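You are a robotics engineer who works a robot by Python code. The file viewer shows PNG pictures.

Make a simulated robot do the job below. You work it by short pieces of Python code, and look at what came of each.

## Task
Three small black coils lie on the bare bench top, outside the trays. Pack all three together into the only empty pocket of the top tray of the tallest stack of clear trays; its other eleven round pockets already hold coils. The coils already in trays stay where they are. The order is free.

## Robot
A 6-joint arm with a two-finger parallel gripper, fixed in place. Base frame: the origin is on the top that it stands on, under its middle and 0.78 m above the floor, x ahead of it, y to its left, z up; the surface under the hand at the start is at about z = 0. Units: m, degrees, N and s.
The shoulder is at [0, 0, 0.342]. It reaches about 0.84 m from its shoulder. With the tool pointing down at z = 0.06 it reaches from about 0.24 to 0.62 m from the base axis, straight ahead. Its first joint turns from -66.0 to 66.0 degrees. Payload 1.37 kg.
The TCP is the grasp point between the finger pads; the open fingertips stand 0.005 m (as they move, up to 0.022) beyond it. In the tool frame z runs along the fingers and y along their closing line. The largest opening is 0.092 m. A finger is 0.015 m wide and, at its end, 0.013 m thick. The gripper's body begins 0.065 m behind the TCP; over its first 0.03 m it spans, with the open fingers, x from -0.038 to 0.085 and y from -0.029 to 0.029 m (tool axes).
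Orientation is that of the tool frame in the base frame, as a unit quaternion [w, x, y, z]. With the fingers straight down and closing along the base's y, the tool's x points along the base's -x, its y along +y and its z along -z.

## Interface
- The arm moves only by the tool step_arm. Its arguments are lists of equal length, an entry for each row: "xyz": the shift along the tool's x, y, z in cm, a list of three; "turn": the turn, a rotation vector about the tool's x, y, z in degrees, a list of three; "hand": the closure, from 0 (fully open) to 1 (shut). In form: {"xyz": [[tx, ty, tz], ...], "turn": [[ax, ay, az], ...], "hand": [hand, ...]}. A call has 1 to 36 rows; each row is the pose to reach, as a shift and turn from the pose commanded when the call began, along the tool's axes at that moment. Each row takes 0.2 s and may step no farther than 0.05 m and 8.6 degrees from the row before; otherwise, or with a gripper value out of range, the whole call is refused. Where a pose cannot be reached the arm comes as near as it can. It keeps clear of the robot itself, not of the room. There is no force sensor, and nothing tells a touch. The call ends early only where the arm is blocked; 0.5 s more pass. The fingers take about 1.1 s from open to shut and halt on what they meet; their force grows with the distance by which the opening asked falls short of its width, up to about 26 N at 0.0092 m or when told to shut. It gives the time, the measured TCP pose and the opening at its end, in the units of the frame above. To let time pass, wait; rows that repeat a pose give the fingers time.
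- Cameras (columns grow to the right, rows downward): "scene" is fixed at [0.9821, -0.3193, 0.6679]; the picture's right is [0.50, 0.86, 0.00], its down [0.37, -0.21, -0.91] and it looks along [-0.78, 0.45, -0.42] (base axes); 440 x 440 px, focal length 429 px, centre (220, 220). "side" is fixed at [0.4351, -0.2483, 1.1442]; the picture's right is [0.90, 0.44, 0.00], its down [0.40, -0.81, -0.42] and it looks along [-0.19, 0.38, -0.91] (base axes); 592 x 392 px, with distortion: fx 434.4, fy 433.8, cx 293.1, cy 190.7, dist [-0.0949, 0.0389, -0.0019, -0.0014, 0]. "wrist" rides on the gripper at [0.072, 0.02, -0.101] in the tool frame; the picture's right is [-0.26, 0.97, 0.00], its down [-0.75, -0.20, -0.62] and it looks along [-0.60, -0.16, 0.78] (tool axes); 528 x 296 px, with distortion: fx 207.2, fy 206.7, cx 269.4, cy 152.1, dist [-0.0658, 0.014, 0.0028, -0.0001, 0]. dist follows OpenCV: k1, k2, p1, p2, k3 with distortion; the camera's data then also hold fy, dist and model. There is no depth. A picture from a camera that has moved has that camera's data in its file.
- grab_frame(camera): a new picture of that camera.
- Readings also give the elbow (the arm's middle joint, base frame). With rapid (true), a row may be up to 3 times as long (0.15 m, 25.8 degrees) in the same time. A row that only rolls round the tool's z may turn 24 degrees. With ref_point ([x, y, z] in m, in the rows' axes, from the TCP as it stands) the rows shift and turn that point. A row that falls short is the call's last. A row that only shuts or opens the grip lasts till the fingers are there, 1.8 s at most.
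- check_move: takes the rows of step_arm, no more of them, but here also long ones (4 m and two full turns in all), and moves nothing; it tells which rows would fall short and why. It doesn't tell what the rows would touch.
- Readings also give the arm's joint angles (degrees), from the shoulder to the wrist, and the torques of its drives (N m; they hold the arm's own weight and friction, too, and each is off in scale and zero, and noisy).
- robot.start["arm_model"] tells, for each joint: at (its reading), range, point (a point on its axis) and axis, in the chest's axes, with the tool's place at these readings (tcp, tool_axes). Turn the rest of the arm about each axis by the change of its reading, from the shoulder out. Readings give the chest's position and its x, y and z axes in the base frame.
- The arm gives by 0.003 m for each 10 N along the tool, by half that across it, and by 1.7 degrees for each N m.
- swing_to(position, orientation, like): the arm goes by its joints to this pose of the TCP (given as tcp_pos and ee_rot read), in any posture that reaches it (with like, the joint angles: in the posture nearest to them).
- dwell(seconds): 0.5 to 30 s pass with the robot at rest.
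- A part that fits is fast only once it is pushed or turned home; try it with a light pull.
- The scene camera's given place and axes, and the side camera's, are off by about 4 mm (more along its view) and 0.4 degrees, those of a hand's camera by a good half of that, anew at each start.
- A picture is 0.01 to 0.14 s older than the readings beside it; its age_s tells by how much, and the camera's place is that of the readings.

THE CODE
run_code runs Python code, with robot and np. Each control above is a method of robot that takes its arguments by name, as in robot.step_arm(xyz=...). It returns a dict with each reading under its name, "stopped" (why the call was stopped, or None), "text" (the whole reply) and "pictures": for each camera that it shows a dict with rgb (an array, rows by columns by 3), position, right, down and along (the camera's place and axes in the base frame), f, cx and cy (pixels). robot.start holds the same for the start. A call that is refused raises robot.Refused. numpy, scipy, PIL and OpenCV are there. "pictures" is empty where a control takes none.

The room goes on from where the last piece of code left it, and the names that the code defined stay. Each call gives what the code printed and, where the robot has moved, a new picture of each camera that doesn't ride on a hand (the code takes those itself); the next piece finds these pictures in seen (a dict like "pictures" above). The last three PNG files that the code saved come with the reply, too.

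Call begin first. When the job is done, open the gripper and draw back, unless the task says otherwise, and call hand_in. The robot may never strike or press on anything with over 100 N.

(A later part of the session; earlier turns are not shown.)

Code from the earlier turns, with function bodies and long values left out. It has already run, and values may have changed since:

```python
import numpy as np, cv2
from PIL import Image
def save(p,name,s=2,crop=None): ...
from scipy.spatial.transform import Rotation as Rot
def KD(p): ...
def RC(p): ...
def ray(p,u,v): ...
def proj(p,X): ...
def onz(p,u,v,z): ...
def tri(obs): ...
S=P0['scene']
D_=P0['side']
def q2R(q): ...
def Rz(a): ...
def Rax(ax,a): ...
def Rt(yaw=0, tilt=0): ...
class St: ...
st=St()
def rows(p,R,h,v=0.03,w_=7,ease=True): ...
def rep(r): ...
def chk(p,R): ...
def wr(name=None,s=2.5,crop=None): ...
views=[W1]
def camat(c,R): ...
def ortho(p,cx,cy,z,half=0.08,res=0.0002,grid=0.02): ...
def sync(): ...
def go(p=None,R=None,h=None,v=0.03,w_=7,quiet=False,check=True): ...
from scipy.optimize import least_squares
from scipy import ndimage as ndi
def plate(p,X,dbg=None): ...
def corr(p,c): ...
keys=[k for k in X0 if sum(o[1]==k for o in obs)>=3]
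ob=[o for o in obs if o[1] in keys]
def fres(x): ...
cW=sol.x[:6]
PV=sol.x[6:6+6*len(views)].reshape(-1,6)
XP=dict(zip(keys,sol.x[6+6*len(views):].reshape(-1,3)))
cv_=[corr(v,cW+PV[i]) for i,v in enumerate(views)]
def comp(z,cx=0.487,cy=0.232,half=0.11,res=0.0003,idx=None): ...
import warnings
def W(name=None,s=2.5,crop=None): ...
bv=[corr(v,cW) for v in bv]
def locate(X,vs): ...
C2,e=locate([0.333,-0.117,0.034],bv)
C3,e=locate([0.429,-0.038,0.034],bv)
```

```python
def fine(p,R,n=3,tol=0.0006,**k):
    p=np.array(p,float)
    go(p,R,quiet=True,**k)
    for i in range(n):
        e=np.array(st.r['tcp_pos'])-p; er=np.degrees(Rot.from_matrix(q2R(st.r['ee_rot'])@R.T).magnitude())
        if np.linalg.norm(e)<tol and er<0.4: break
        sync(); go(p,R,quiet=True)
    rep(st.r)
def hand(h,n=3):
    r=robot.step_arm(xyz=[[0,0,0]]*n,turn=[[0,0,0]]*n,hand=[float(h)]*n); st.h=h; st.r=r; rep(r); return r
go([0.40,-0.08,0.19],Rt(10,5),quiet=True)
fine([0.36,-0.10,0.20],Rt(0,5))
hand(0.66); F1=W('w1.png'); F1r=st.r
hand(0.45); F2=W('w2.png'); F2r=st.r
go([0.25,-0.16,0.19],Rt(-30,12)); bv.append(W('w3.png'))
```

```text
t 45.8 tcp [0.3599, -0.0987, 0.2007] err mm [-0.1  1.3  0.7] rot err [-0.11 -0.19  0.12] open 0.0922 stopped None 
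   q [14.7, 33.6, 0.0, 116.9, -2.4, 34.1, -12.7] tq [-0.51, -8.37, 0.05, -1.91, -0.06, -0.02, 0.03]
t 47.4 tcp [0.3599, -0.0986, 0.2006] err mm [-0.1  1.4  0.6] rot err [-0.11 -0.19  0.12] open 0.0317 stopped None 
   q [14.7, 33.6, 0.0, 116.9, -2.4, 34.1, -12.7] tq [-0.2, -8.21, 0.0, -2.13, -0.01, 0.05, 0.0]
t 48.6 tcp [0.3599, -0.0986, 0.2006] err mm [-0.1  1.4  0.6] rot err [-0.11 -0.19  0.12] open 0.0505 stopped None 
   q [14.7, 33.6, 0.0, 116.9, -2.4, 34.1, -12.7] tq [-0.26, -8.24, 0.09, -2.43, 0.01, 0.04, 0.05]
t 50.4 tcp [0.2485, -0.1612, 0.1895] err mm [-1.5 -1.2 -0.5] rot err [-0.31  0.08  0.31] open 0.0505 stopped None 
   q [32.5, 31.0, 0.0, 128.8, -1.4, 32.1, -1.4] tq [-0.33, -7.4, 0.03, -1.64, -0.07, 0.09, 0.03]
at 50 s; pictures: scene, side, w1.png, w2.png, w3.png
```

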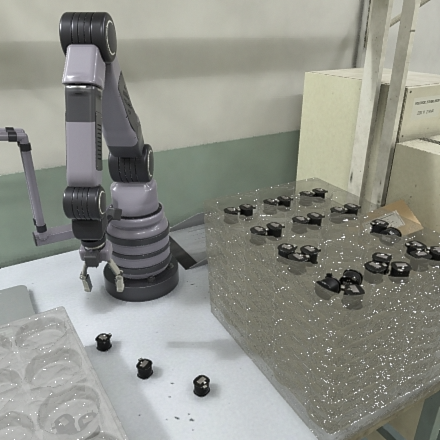

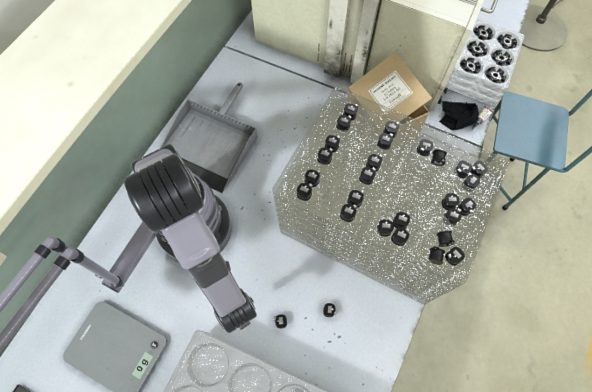

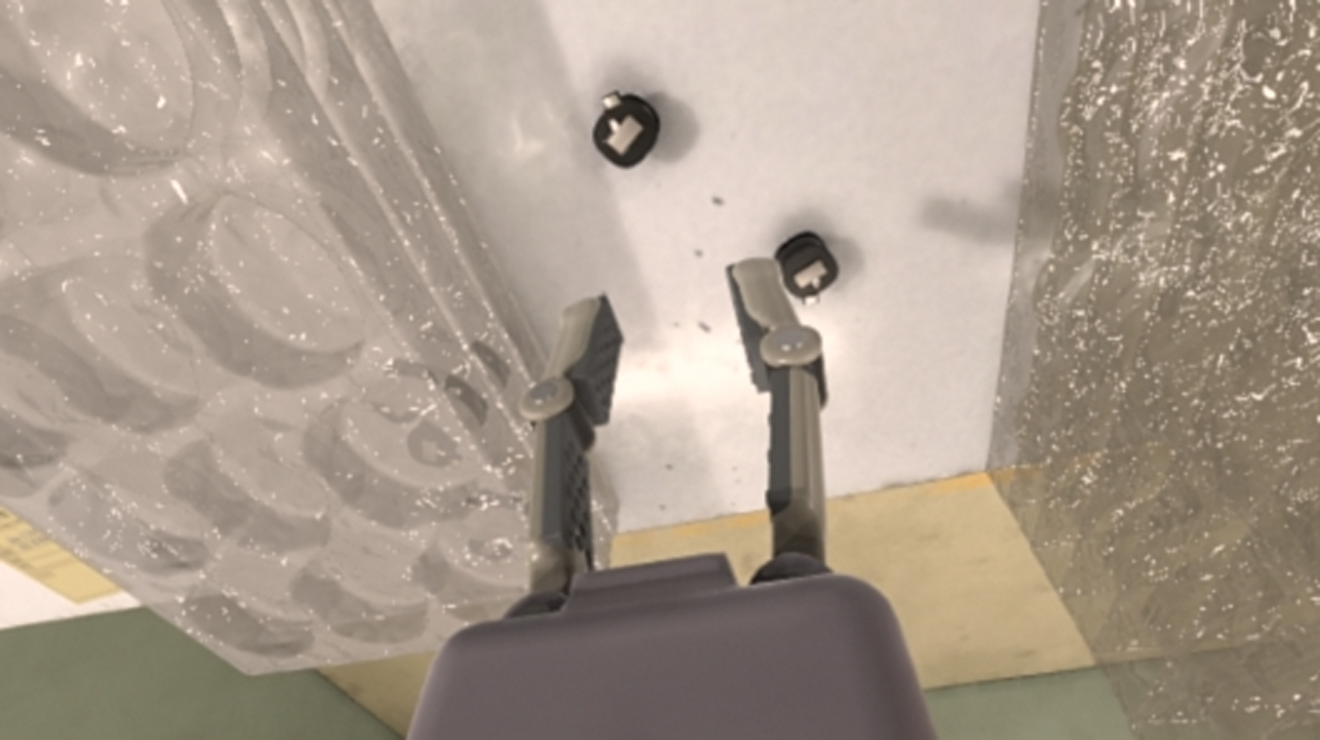

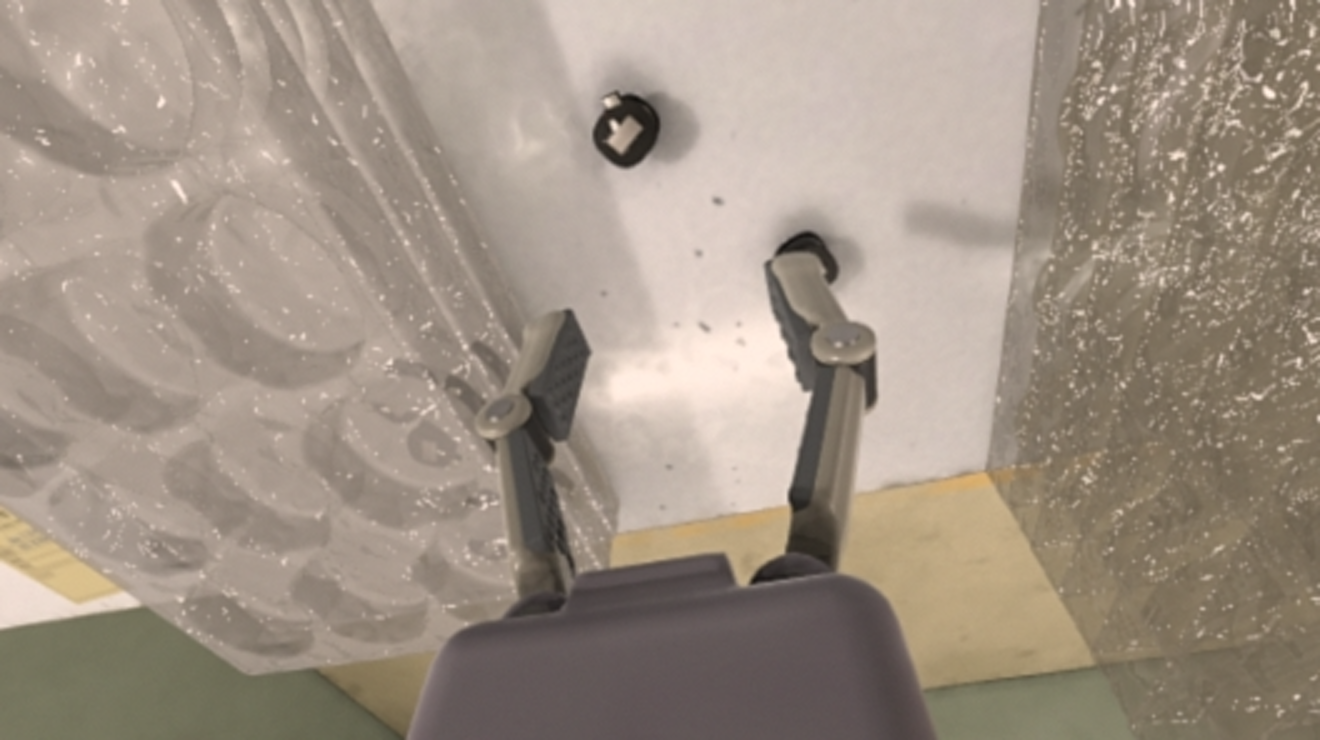

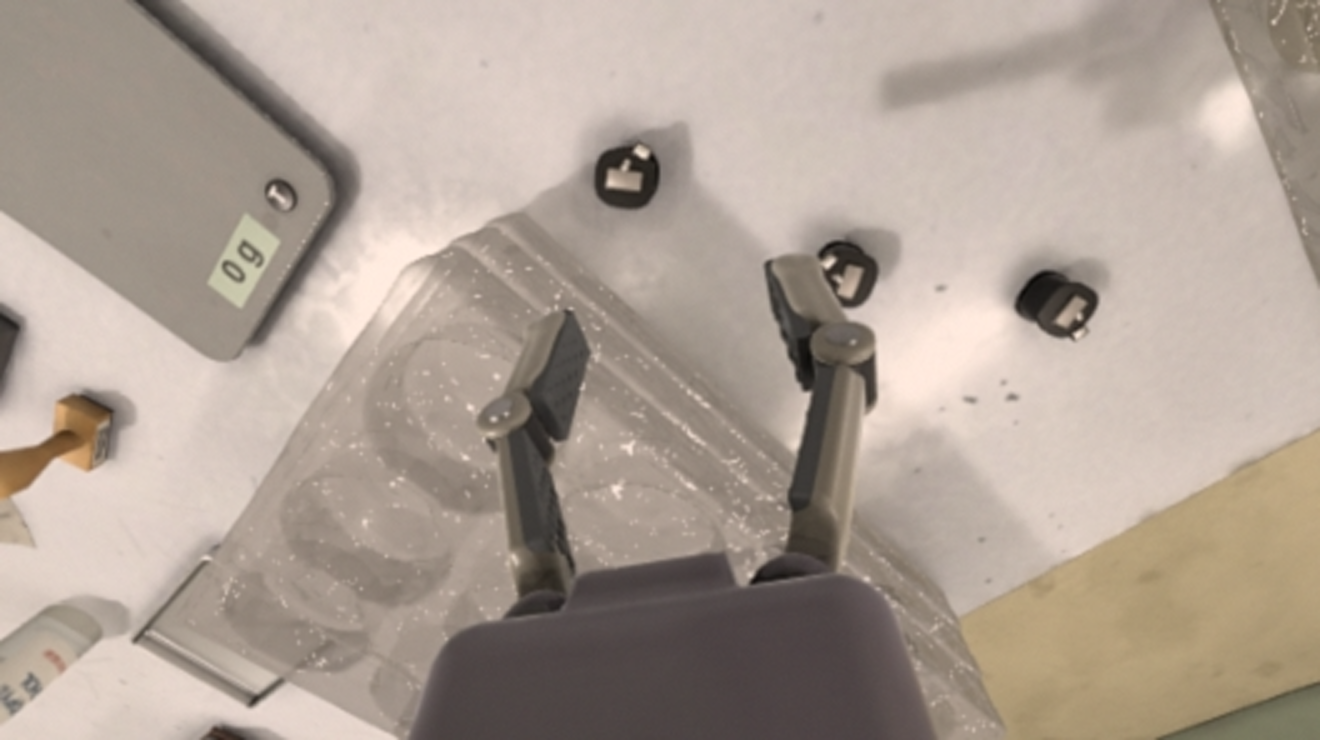

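```python
def toolcam(p,r):
    R=q2R(r['ee_rot']); q=dict(p); q['position']=R.T@(p['position']-np.array(r['tcp_pos']))
    for k in('right','down','along'): q[k]=R.T@p[k]
    return q
T1=toolcam(F1,F1r); print({k:v for k,v in T1.items() if k!='rgb'})
def ony(p,u,v,y,ax=1):
    o,d=ray(p,u,v); return o+d*(y-o[ax])/d[ax]
def px(u,s=2.5): return (np.array(u)+.5)/s-.5
for nm,op,pts in [('F1',0.0317,[((604,294),-1),((623,340),-1),((727,267),1)]),('F2',0.0505,[((570,309),-1),((591,352),-1),((765,264),1)]),('open',0.0922,[((485,357),-1),((512,400),-1),((865,268),1),((866,320),1)])]:
    for uv,s in pts: print(nm,s,ony(T1,*px(uv),s*op/2),ony(T1,*px(uv),0.0075,0))
# specks
print('speck',tri([(bv[0],*px((730,258))),(bv[1],*px((717,295))),(F1,*px((717,201))),(bv[6],*px((941,288)))]))
print('speck',tri([(bv[0],*px((718,377))),(bv[1],*px((655,421))),(F1,*px((704,327))),(bv[6],*px((970,399)))]))
print('speck',tri([(bv[0],*px((712,305))),(bv[1],*px((677,342))),(F1,*px((698,253)))]))
print('speck fixed',tri([(S,70+px(612,6),310+px(440,6)),(D_,200+px(907,7),280+px(432,7))]),tri([(S,*px((430,958))),(D_,200+px(740,7),280+px(266,7))]))
bv.append(F1)
print(locate(C2+[0,0,0.003],bv)); print(locate(C3,bv))
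print('low corner',onz(bv[6],*px((521,212)),0.0),onz(bv[6],*px((410,262)),0.118),onz(bv[6],*px((460,240)),0.06))
Image.fromarray(ortho(T1|{'position':T1['position']},0,0,0.02,0.04,0.0001,0.01)).save('o1.png')
save(F1,'w1.png',8,(200,90,340,190))
```

```text
{'position': array([ 0.0681,  0.0169, -0.1009]), 'right': array([-0.2656,  0.964 , -0.0068]), 'down': array([-0.7507, -0.2113, -0.626 ]), 'along': array([-0.6049, -0.1612,  0.7798]), 'f': 207.2, 'cx': 269.4, 'cy': 152.1, 'fy': 206.7, 'dist': array([-0.0658,  0.014 ,  0.0028, -0.0001,  0.    ]), 'model': 'radial', 'age_s': 0.046}
F1 -1 [ 0.0117 -0.0159  0.0123] [ 0.0075 -0.0183  0.0207]
F1 -1 [-0.0028 -0.0159  0.0125] [ 0.0075 -0.0111 -0.004 ]
F1 1 [ 0.0363  0.0158 -0.0382] [0.0075 0.0149 0.0186]
F2 -1 [ 0.0105 -0.0253  0.0113] [ 0.0075 -0.0274  0.0171]
F2 -1 [-0.0039 -0.0253  0.0121] [ 0.0075 -0.0186 -0.0058]
F2 1 [-0.0021  0.0253  0.0337] [0.0075 0.0241 0.0153]
open -1 [ 0.0094 -0.0461  0.0001] [ 0.0075 -0.0482  0.0034]
open -1 [-0.0051 -0.0461  0.0003] [ 0.0075 -0.0353 -0.0171]
open 1 [0.0042 0.0461 0.008 ] [0.0075 0.0446 0.0024]
open 1 [-0.0117  0.0461  0.0097] [ 0.0075  0.0391 -0.0169]
speck (array([ 0.3824, -0.0828,  0.0011]), [np.float64(0.0003983224445423891), np.float64(0.0013062729561774656), np.float64(0.0012869118790294822), np.float64(0.00048154859849403064)])
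speck (array([ 0.463 , -0.1097, -0.0013]), [np.float64(0.00031086120611920754), np.float64(0.0015198959884945233), np.float64(0.0012158983874619473), np.float64(0.0005036942202510042)])
speck (array([ 0.4048, -0.1002,  0.0185]), [np.float64(0.00040181146076941624), np.float64(0.0007353508481576209), np.float64(0.0008464202228593513)])
speck fixed (array([ 0.4642, -0.1167,  0.1004]), [np.float64(0.0017414365792707408), np.float64(0.001741436579270794)]) (array([ 0.3867, -0.0826,  0.015 ]), [np.float64(0.001363630783200145), np.float64(0.0013636307832001083)])
(array([ 0.3316, -0.1202,  0.0263]), array([0.88, 1.3 , 0.89, 0.96]))
(array([ 0.4297, -0.0404,  0.029 ]), array([0.07, 0.68, 1.26, 0.52, 0.35, 1.27, 1.51]))
low corner [ 0.178  -0.2303  0.    ] [ 0.174  -0.2331  0.118 ] [ 0.1725 -0.2406  0.06  ]
at 50 s; pictures: o1.png, w1.png
```

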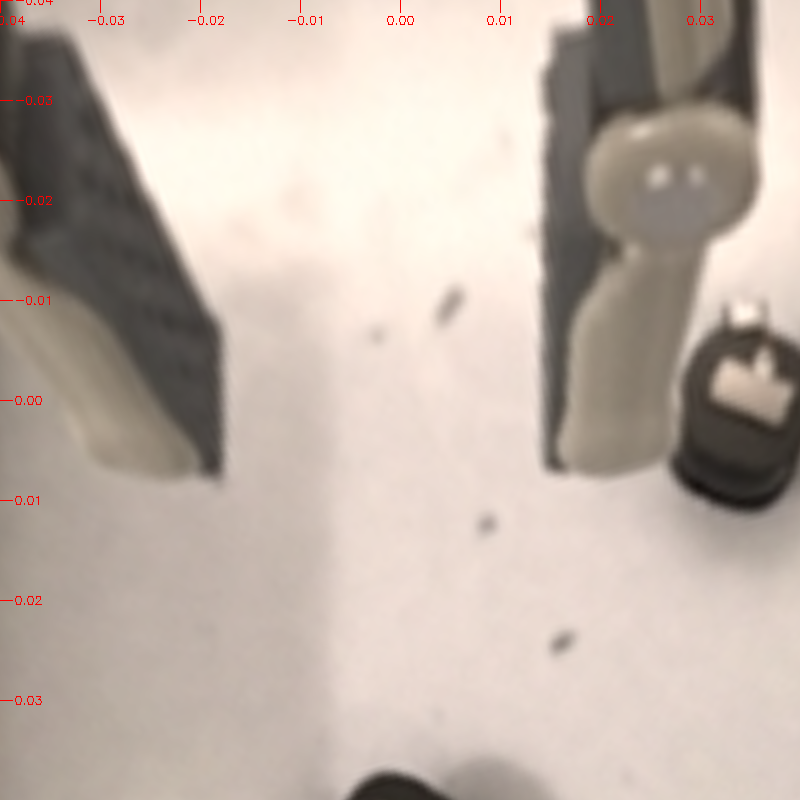

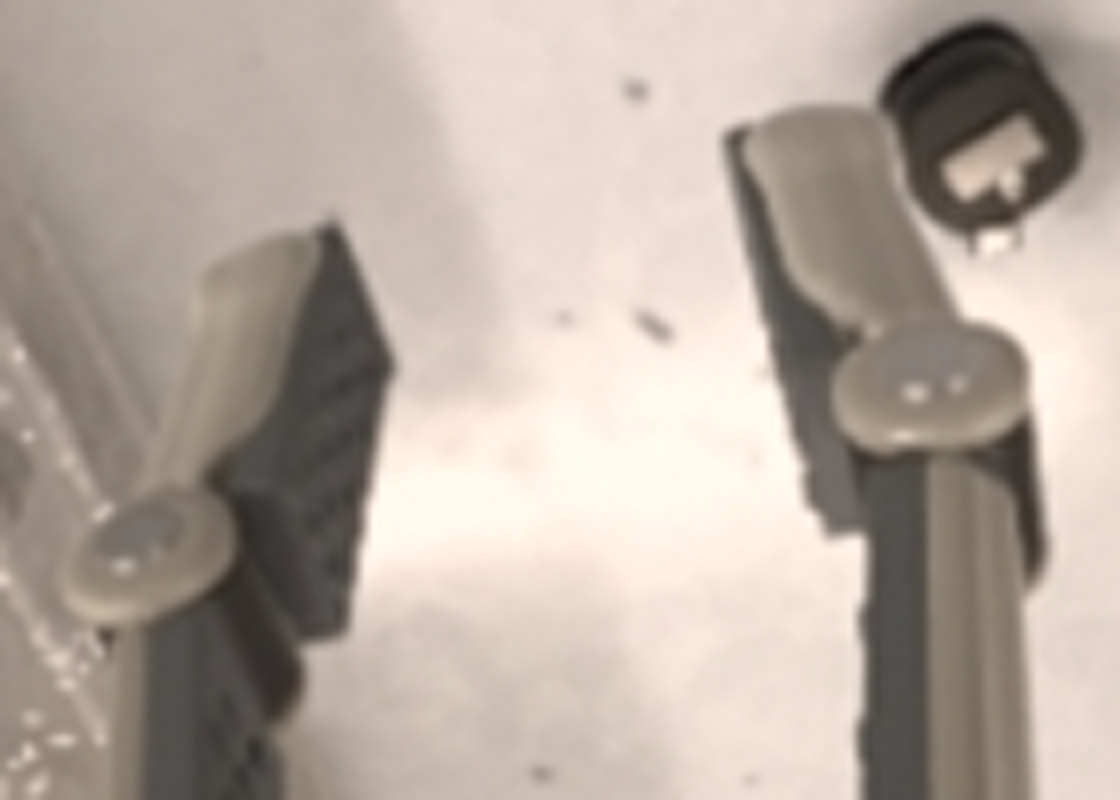

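```python
go([0.235,-0.17,0.17],Rt(-50,8)); bv.append(W())
go([0.27,-0.13,0.17],Rt(-10,10)); bv.append(W())
go([0.32,-0.09,0.17],Rt(45,10)); bv.append(W())
def uncorr(q,c):
    p=dict(q); M=Rot.from_rotvec(c[:3]).as_matrix().T@RC(q); p['right'],p['down'],p['along']=M
    p['position']=q['position']-M.T@c[3:6]; return p
cW0=cW.copy()
raw=views+[uncorr(v,cW0) for v in bv]
XB={'c1':np.array([0.212,-0.167,0.03]),'c2':np.array([0.3316,-0.120,0.03]),'c3':np.array([0.4295,-0.040,0.03])}
ob2=list(ob)
for j,v in enumerate(bv):
    for k,X in XB.items():
        u=proj(v,X)[0]
        if (X-v['position'])@v['along']<0.05 or not(0<u[0]<528 and 0<u[1]<296): continue
        uv,_=plate(v,X)
        if uv is not None: ob2.append((len(views)+j,k,uv))
def speck(v,X):
    half=0.007;res=0.0002
    g=ortho(v,X[0],X[1],X[2],half,res,0).astype(float).mean(2); m=np.median(g); d=m-g
    if m<120 or d.max()<20 or (d>d.max()*.5).mean()>0.08: return None
    wg=np.clip(d-d.max()*.5,0,None); i,j=ndi.center_of_mass(wg)
    return proj(v,[X[0]-half+(i+.5)*res,X[1]-half+(j+.5)*res,X[2]])[0]
SP={'s1':np.array([0.3824,-0.0828,0.]),'s2':np.array([0.463,-0.1097,0.])}
for j,v in enumerate(bv):
    for k,X in SP.items():
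        u=proj(v,X)[0]
        if not(0<u[0]<528 and 0<u[1]<296): continue
        uv=speck(v,X)
        if uv is not None: ob2.append((len(views)+j,k,uv))
keys2=keys+list(XB)+list(SP); XI={**XP,**XB,**SP}
Traw=uncorr(T1,cW0)
fo=[((0.0075,-0.0461),0,(485,357)),((-0.0075,-0.0461),0,(512,400)),((0.0075,0.0461),0,(865,268)),((-0.0075,0.0461),0,(866,320)),
((0.0075,-0.01585),1,(604,294)),((-0.0075,-0.01585),1,(623,340)),((0.0075,0.01585),1,(727,267)),((0.0075,-0.02525),2,(570,309)),((-0.0075,-0.02525),2,(591,352)),((0.0075,0.02525),2,(765,264))]
nv=len(raw)
def fres2(x):
    c=x[:6]; zf=x[6:9]; pv=x[9:9+6*nv].reshape(-1,6); X=x[9+6*nv:].reshape(-1,3)
    vs=[corr(v,c+pv[i]) for i,v in enumerate(raw)]
    r=[(proj(vs[i],X[keys2.index(k)])[0]-uv)/0.3 for i,k,uv in ob2]
    T=corr(Traw,c)
    r+=[(proj(T,[a[0],a[1],zf[i]])[0]-px(uv))/0.7 for a,i,uv in fo]
    zc=X[-5:-2,2]
    return np.concatenate([np.ravel(r),c[:3]/np.radians(0.3),c[3:]/0.003,(pv[:,:3]/np.radians(0.1)).ravel(),(pv[:,3:]/0.0005).ravel(),[(zf[0]-0.005)/0.0015],(zc-zc.mean())/0.0003,X[-2:,2]/0.002])
x0=np.concatenate([cW0,[0.005,0.02,0.018],np.zeros(6*nv)]+[XI[k] for k in keys2])
sol=least_squares(fres2,x0,loss='soft_l1',x_scale=0.001,max_nfev=25)
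cW=sol.x[:6]; PV2=sol.x[9:9+6*nv].reshape(-1,6); XQ=dict(zip(keys2,sol.x[9+6*nv:].reshape(-1,3)))
print('rot',np.degrees(cW[:3]),'pos',cW[3:],'zf',sol.x[6:9],'rms',np.sqrt(np.mean((sol.fun[:2*len(ob2)]*0.3)**2)))
print(sol.fun[2*len(ob2):2*len(ob2)+20]*.7)
print(np.degrees(PV2[:,:3]).std(0),PV2[:,3:].std(0))
for k in keys2: print(k,XQ[k],sum(o[1]==k for o in ob2))
cv_=[corr(v,cW+PV2[i]) for i,v in enumerate(raw)]
print(corr(Traw,cW)['position'])
```

```text
t 51.7 tcp [0.2346, -0.1719, 0.1705] err mm [-0.4 -1.9  0.5] rot err [-0.09 -0.12  0.31] open 0.0505 stopped None 
   q [37.3, 32.4, 0.0, 133.4, 4.7, 21.8, 8.0] tq [-0.17, -7.64, 0.05, -1.22, 0.02, 0.01, -0.03]
t 53.6 tcp [0.2708, -0.1317, 0.1684] err mm [ 0.8 -1.7 -1.6] rot err [-0.17 -0.2   0.34] open 0.0505 stopped None 
   q [24.2, 33.8, 0.0, 130.1, -6.0, 25.6, -8.9] tq [-0.22, -7.53, 0.04, -1.17, -0.02, 0.04, -0.02]
t 56.0 tcp [0.3215, -0.089, 0.1692] err mm [ 1.5  1.  -0.8] rot err [-0.19 -0.25  0.38] open 0.0505 stopped None 
   q [10.8, 35.2, 0.0, 126.3, -19.9, 25.3, -37.6] tq [-0.47, -7.89, -0.03, -1.42, -0.1, 0.02, 0.01]
rot [ 0.0388 -0.375   0.0219] pos [0.0011 0.0017 0.0037] zf [0.0045 0.0205 0.0174] rms 0.33975504561255915
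[ 0.1937 -0.6608  0.0932 -0.2188  0.3968 -0.4512  1.0178  1.0043  1.0903
  0.3737  0.7219  0.2367 -0.5103 -0.3724  0.576   0.0633  0.3096  0.8775
 -0.2562 -0.518 ]
[0.0386 0.0487 0.0507] [0.0003 0.0003 0.0005]
r2a [0.3799 0.1139 0.2927] 5
r2b [0.3811 0.1526 0.2929] 6
r2c [0.3829 0.2166 0.2928] 5
r2d [0.3839 0.255  0.294 ] 3
r2e [0.386  0.3184 0.2949] 4
r2f [0.3872 0.3563 0.2952] 4
r3a [0.464  0.1193 0.2956] 11
r3b [0.4898 0.1503 0.2962] 13
r3c [0.5001 0.1158 0.2966] 8
r3d [0.4763 0.3456 0.2944] 8
r4a [0.5726 0.2395 0.294 ] 9
r4b [0.6078 0.2437 0.2957] 6
r4c [0.588  0.2059 0.2934] 8
r4d [0.5733 0.3299 0.2944] 6
r4e [0.6053 0.3449 0.2954] 7
r4f [0.5997 0.3052 0.2953] 6
c1 [ 0.2098 -0.1694  0.026 ] 3
c2 [ 0.3312 -0.1194  0.026 ] 7
c3 [ 0.4295 -0.0388  0.0259] 10
s1 [ 0.3808 -0.0822  0.0007] 3
s2 [ 0.3846 -0.2324  0.    ] 0
[ 0.0676  0.0181 -0.0989]
at 56 s; pictures: scene, side
```

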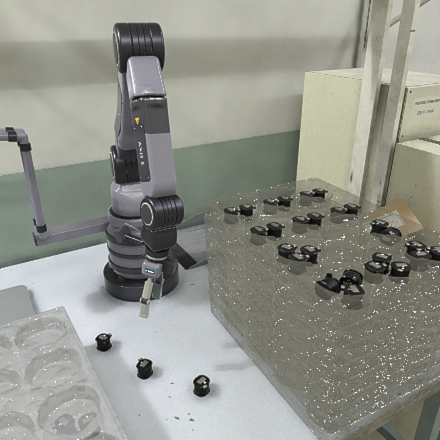

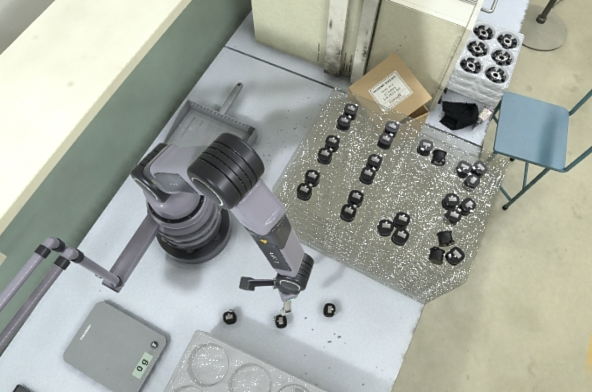

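```python
def comp2(z,cx=0.488,cy=0.233,half=0.07,res=0.0002):
    L=[]
    for i,v in enumerate(cv_[:len(views)]):
        g=ortho(v,cx,cy,z,half,res,0).astype(np.float32).mean(2)
        ref=np.percentile(g[g>0],40)
        ok=((g>0.8*ref)&(g<1.07*ref)); ok=cv2.erode(ok.astype(np.uint8),np.ones((5,5))).astype(np.float32)
        lo=cv2.GaussianBlur(g*ok,(0,0),10)/np.maximum(cv2.GaussianBlur(ok,(0,0),10),1e-3)
        d=(g-lo)/ref; d[ok==0]=np.nan; L.append(d)
    return np.nan_to_num(np.nanmean(L,0))
ims=[]
for z in (0.285,0.292,0.297,0.302):
    m=comp2(z); n=m.shape[0]; ms=cv2.GaussianBlur(m,(0,0),1.5)
    th=np.radians(np.arange(0,360,2)); best=[]
    for dx in np.arange(-0.005,0.0051,0.0004):
        for dy in np.arange(-0.005,0.0051,0.0004):
            rr=np.arange(0.043,0.050,0.0003)
            I=n/2-.5+(dx+rr[:,None]*np.cos(th))/0.0002; J=n/2-.5+(dy+rr[:,None]*np.sin(th))/0.0002
            s=ndi.map_coordinates(ms,[I,J],order=1).mean(1); best.append((s.min(),0.488+dx,0.233+dy,rr[s.argmin()]))
    b=min(best); print(z,np.array(b))
    ims.append(np.clip(128+ms*5000,0,255).astype(np.uint8))
Image.fromarray(np.vstack([np.hstack(ims[:2]),np.hstack(ims[2:])])).save('o1.png')
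v=cv_[len(views)+7]; v2=cv_[len(views)+8]
Image.fromarray(np.vstack([np.hstack([ortho(a,0.25,-0.29,z,0.075,0.00025) for z in (0.118,0.090)]) for a in (cv_[len(views)],v2)])).save('o2.png')
```

```text
0.285 [-0.005   0.489   0.238   0.0445]
0.292 [-0.0045  0.4878  0.2376  0.043 ]
0.297 [-0.0045  0.4866  0.2308  0.0439]
0.302 [-0.0039  0.4858  0.2308  0.043 ]
at 56 s; pictures: o1.png, o2.png
```

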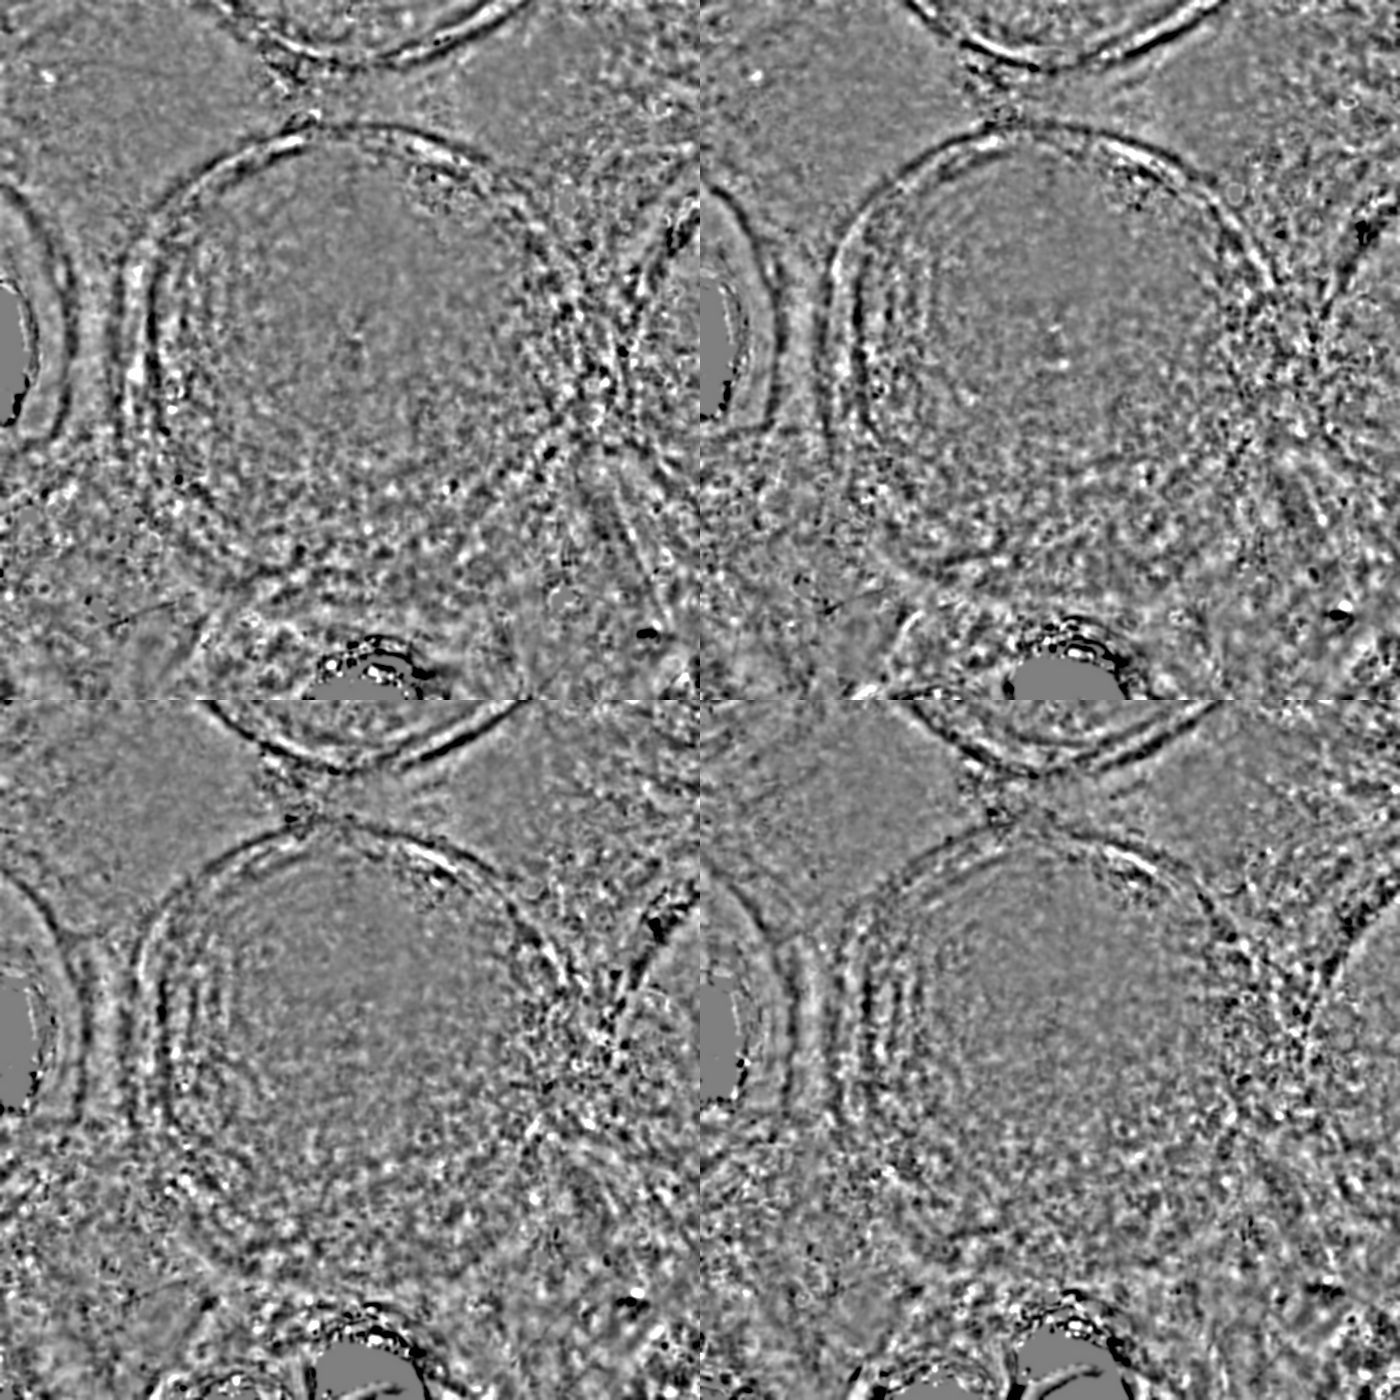

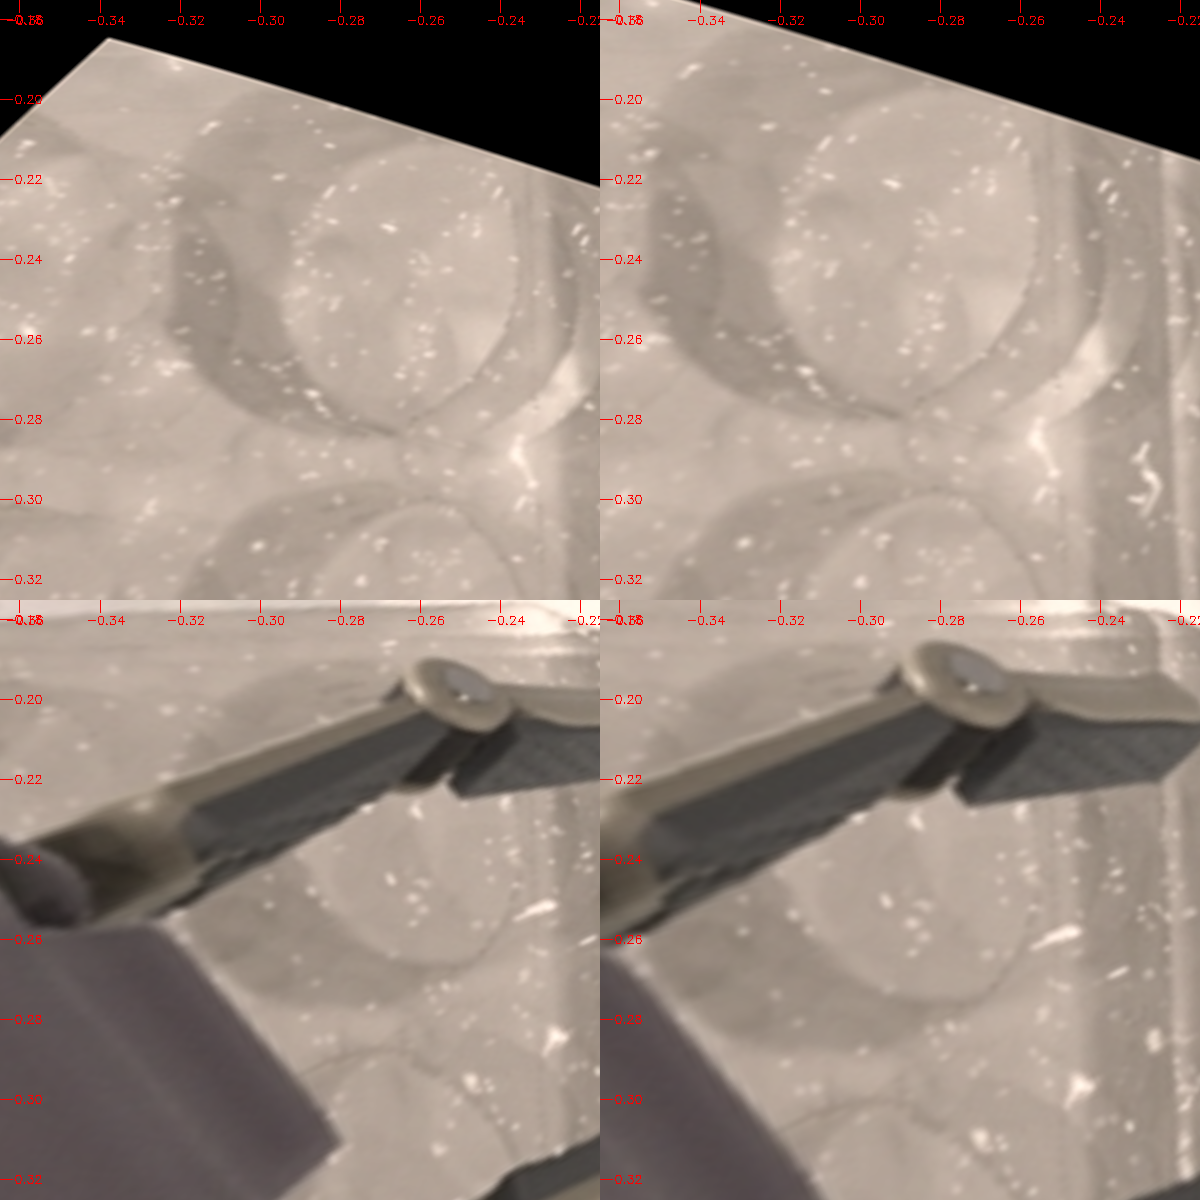

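```python
PC=np.array([0.4883,0.2328])
def plate_pose(p,X):
    uv,_=plate(p,X)
    if uv is None: return None
    P=onz(p,*uv,X[2]); res=0.0001; half=0.014
    g=ortho(p,P[0],P[1],P[2],half,res,0).astype(float).mean(2)
    m=(g>(np.percentile(g,20)+np.percentile(g[100:180,100:180],60))/2).astype(np.uint8)
    m=cv2.morphologyEx(m,cv2.MORPH_OPEN,cv2.getStructuringElement(cv2.MORPH_ELLIPSE,(61,61)))
    lab,_=ndi.label(m); yy,xx=np.nonzero(lab==lab[140,140])
    ev,V=np.linalg.eigh(np.cov(np.stack([yy,xx]))); a=V[:,1]
    if a[1]<0:a=-a
    return P,np.degrees(np.arctan2(-a[0],a[1]))
for k in ('c1','c2','c3'):
    for i,kk,uv in ob2:
        if kk==k: print(k,i,plate_pose(cv_[i],XQ[k]))
go([0.41,-0.05,0.13],Rt(20,0),quiet=True)
fine([0.4285,-0.039,0.075],Rt(20,0))
a=W('w1.png'); print(plate_pose(a,XQ['c3']+[0,0,0.001]))
Image.fromarray(ortho(a,0.4295,-0.039,0.027,0.035,0.0001,0.01)).save('o1.png')
```

```text
c1 20 (array([ 0.2098, -0.1694,  0.026 ]), np.float64(-50.21077409169488))
c1 22 (array([ 0.2098, -0.1696,  0.026 ]), np.float64(-49.93809655843083))
c1 23 (array([ 0.2098, -0.1694,  0.026 ]), np.float64(-48.66855084471881))
c2 15 (array([ 0.3309, -0.1193,  0.026 ]), np.float64(31.165258869134036))
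c2 16 (array([ 0.3312, -0.1194,  0.026 ]), np.float64(32.844253798005624))
c2 17 (array([ 0.3313, -0.1196,  0.026 ]), np.float64(31.873530580325138))
c2 20 (array([ 0.3313, -0.1195,  0.026 ]), np.float64(31.998248179231584))
c2 22 (array([ 0.3313, -0.1194,  0.026 ]), np.float64(31.38277432123978))
c2 23 (array([ 0.331 , -0.1191,  0.026 ]), np.float64(32.517659713195684))
c2 24 (array([ 0.3311, -0.1195,  0.026 ]), np.float64(33.131409535962966))
c3 14 (array([ 0.4295, -0.0388,  0.0259]), np.float64(22.028037981003198))
c3 15 (array([ 0.4298, -0.0387,  0.0259]), np.float64(19.05022084980086))
c3 16 (array([ 0.4295, -0.0386,  0.0259]), np.float64(20.244195703006934))
c3 18 (array([ 0.4296, -0.0387,  0.0259]), np.float64(21.483359250107604))
c3 19 (array([ 0.4295, -0.0388,  0.0259]), np.float64(22.84016508110682))
c3 20 (array([ 0.4293, -0.0389,  0.0259]), np.float64(18.590801744788727))
c3 21 (array([ 0.4297, -0.0391,  0.0259]), np.float64(20.316487950122532))
c3 22 (array([ 0.4294, -0.039 ,  0.0259]), np.float64(19.742295145909605))
c3 23 (array([ 0.4291, -0.0387,  0.0259]), np.float64(17.376223378327396))
c3 24 (array([ 0.4298, -0.0387,  0.0259]), np.float64(17.359502825451678))
t 60.4 tcp [0.4295, -0.0402, 0.0759] err mm [ 1.  -1.2  0.9] rot err [0.07 0.25 0.04] open 0.0505 stopped None 
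   q [5.3, 54.5, 0.0, 106.2, 0.1, 19.6, -25.4] tq [-0.33, -10.63, -0.03, -1.55, -0.01, 0.06, 0.02]
None
at 60 s; pictures: scene, side, w1.png, o1.png
```

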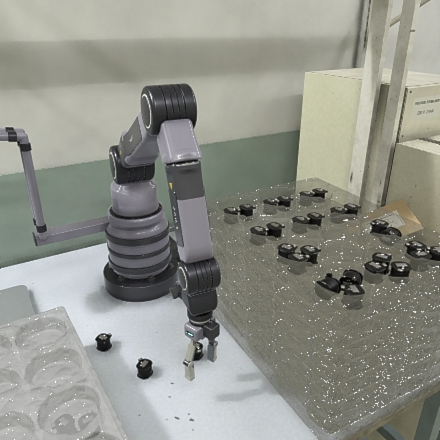

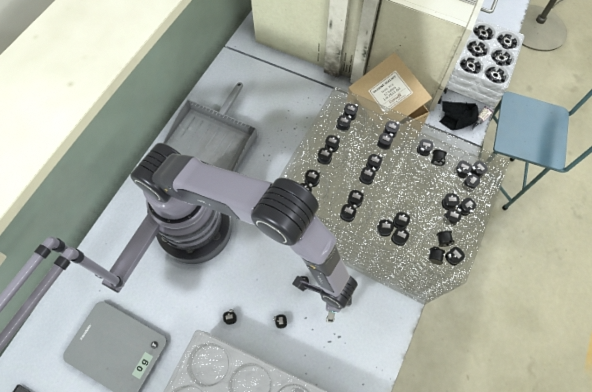

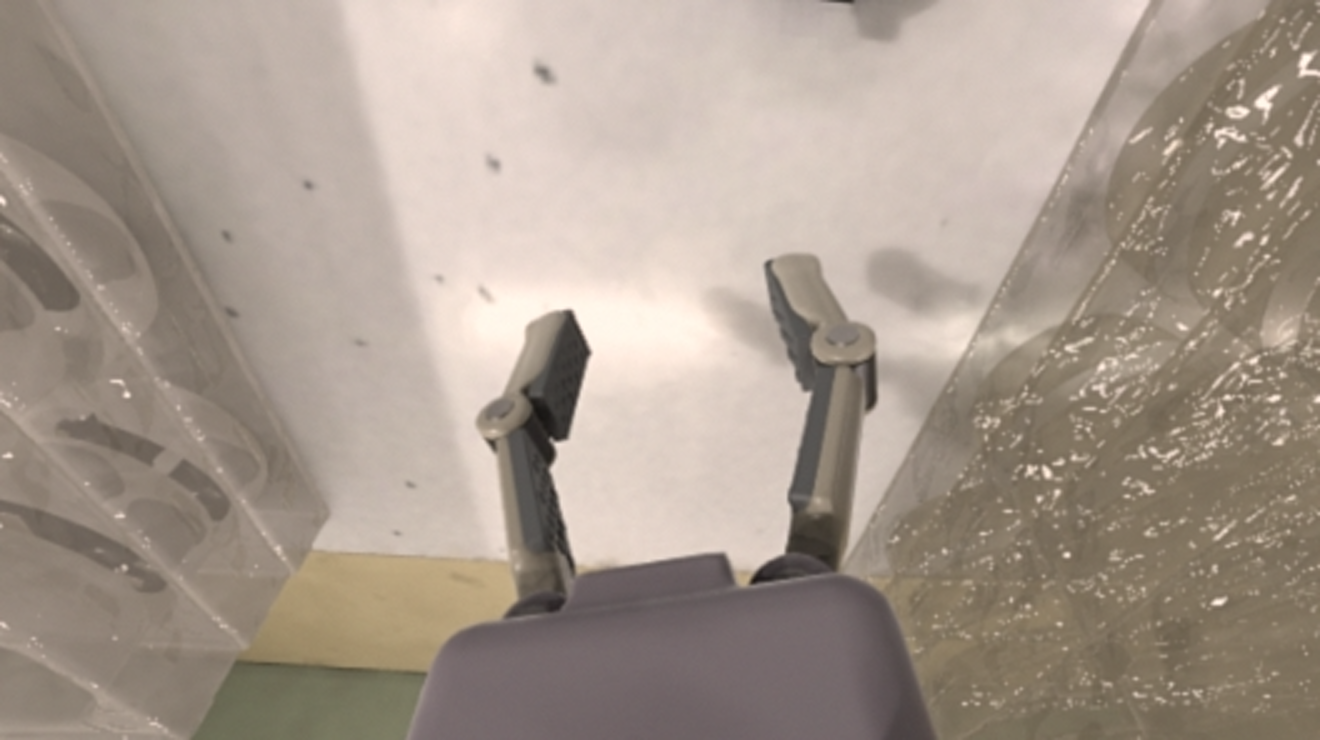

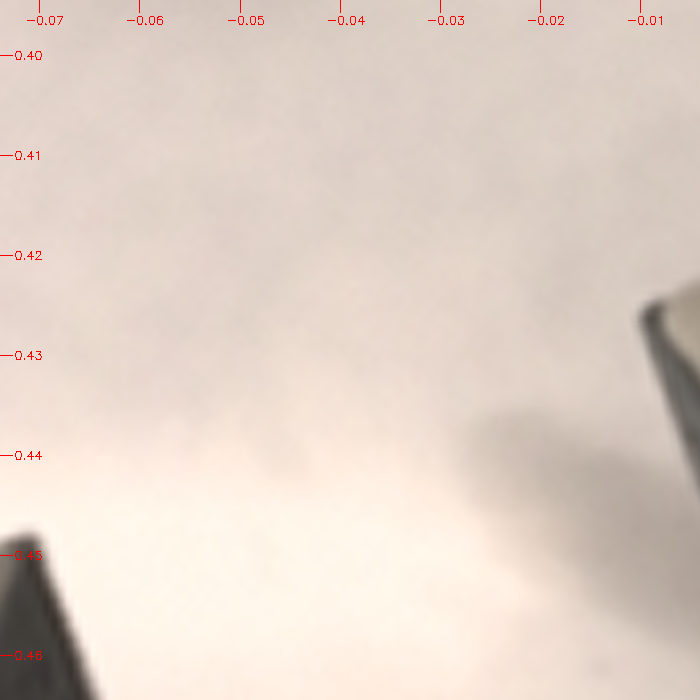

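```python
save(seen['scene'],'a.png',6,(70,290,250,420))
go([0.42,-0.05,0.16],Rt(20,0),quiet=True)
go([0.38,-0.07,0.20],Rt(10,12))
a=W('w1.png')
s2=robot.grab_frame(camera='scene')['pictures']['scene']
save(s2,'b.png',6,(70,290,250,420))
```

```text
t 63.2 tcp [0.3799, -0.0699, 0.1999] err mm [-0.1  0.1 -0.1] rot err [ 0.21 -0.11 -0.44] open 0.0505 stopped None 
   q [8.7, 37.5, 0.0, 108.9, -5.0, 45.0, -14.4] tq [-0.1, -8.67, 0.03, -2.51, 0.02, 0.15, -0.01]
at 63 s; pictures: scene, side, a.png, w1.png, b.png
```

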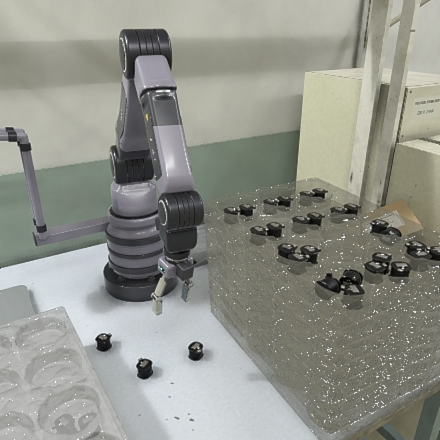

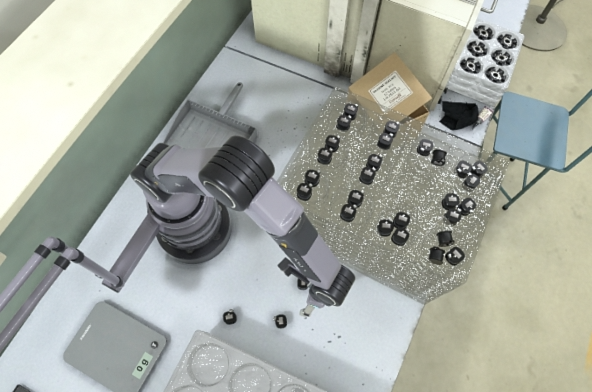

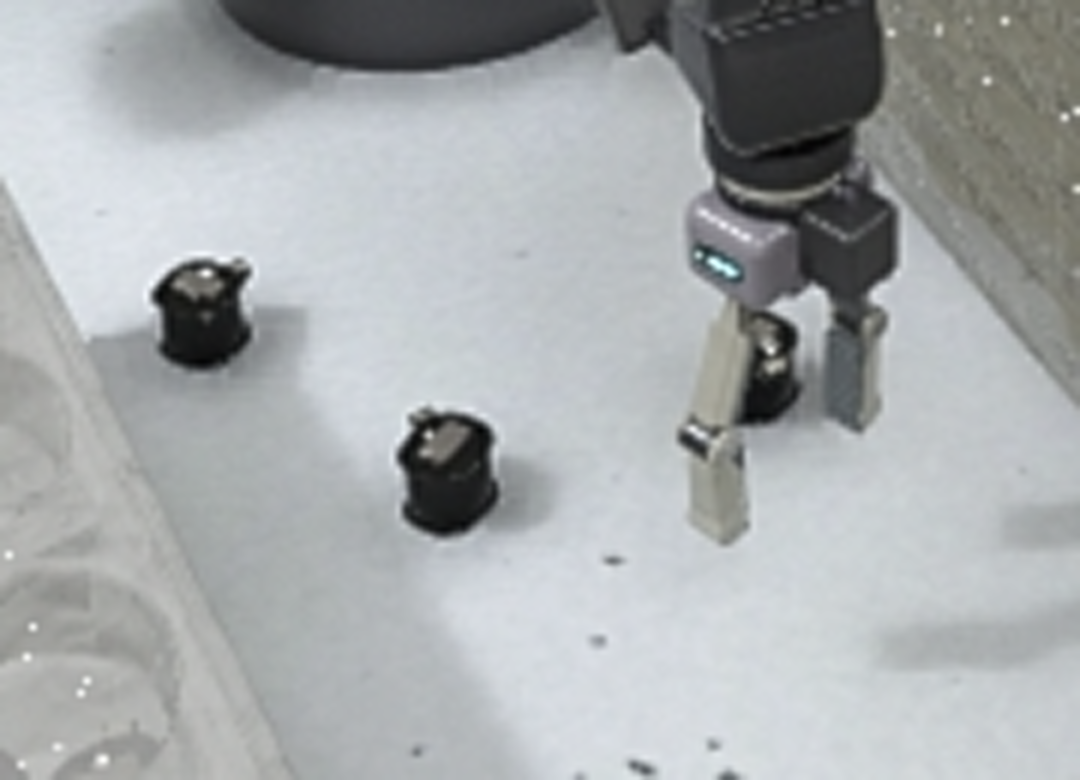

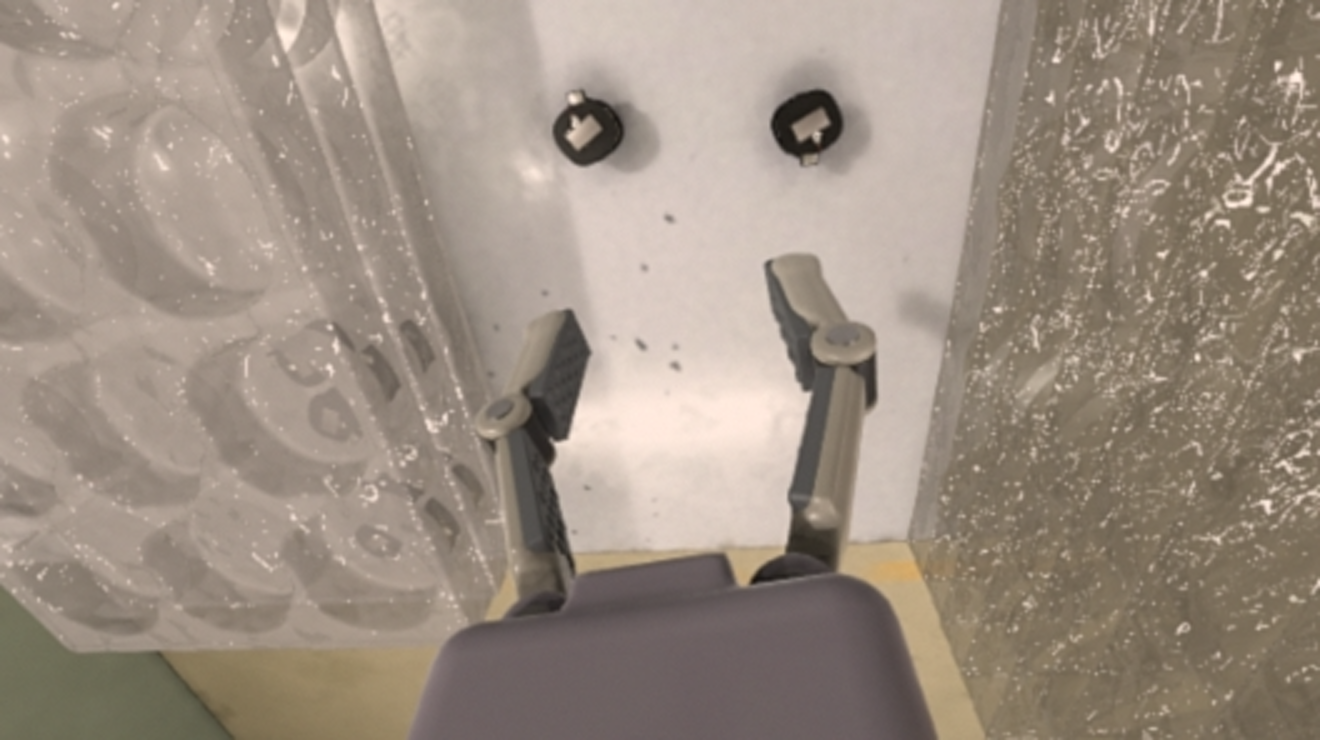

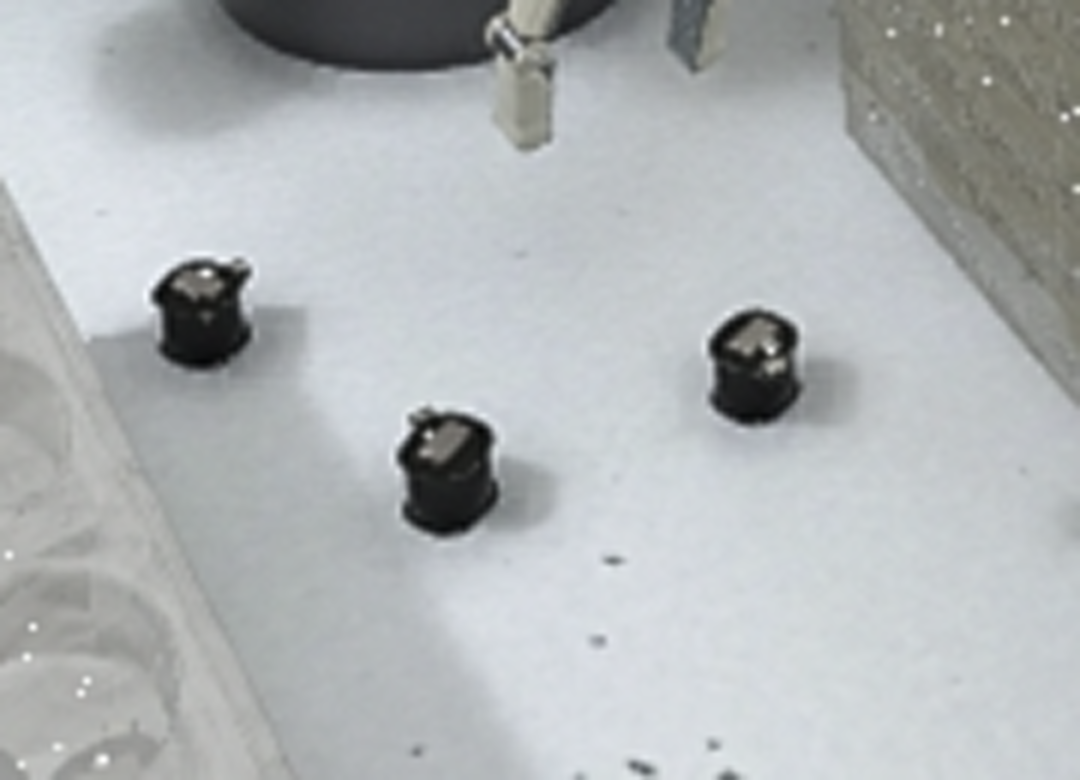

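```python
Xg=onz(a,*px((810,125)),0.0265); print(Xg,plate_pose(a,Xg),plate_pose(a,XQ['c2']))
def fine(p,R,n=2,tol=0.0007,**k):
    p=np.array(p,float)
    go(p,R,quiet=True,**k)
    for i in range(n):
        e=np.array(st.r['tcp_pos'])-p; rv=Rot.from_matrix(q2R(st.r['ee_rot'])@R.T).as_rotvec()
        if np.linalg.norm(e)<tol and np.degrees(np.linalg.norm(rv))<0.45: break
        st.p=p+0.6*e; st.R=Rot.from_rotvec(0.6*rv).as_matrix()@R
        go(p,R,quiet=True)
    rep(st.r)
P3,y3=plate_pose(a,Xg)
def dirv(a): return np.array([np.cos(np.radians(a)),np.sin(np.radians(a)),0])
chk([P3[0],P3[1],0.037],Rt(y3,0))
go([P3[0]+0.005,P3[1]-0.005,0.13],Rt(y3,0),quiet=True)
b=W(); print(plate_pose(b,P3))
fine([P3[0],P3[1],0.075],Rt(y3,0))
a=W('w1.png'); print(plate_pose(a,P3))
Image.fromarray(ortho(a,P3[0],P3[1],0.0265,0.035,0.0001,0.01)).save('o1.png')
```

```text
[ 0.339  -0.0052  0.0265] None None
Traceback (most recent call last):
  File "code18", line 12, in <module>
    P3,y3=plate_pose(a,Xg)
    ^^^^^
TypeError: cannot unpack non-iterable NoneType object
at 63 s; pictures: none, as the robot has not moved
```

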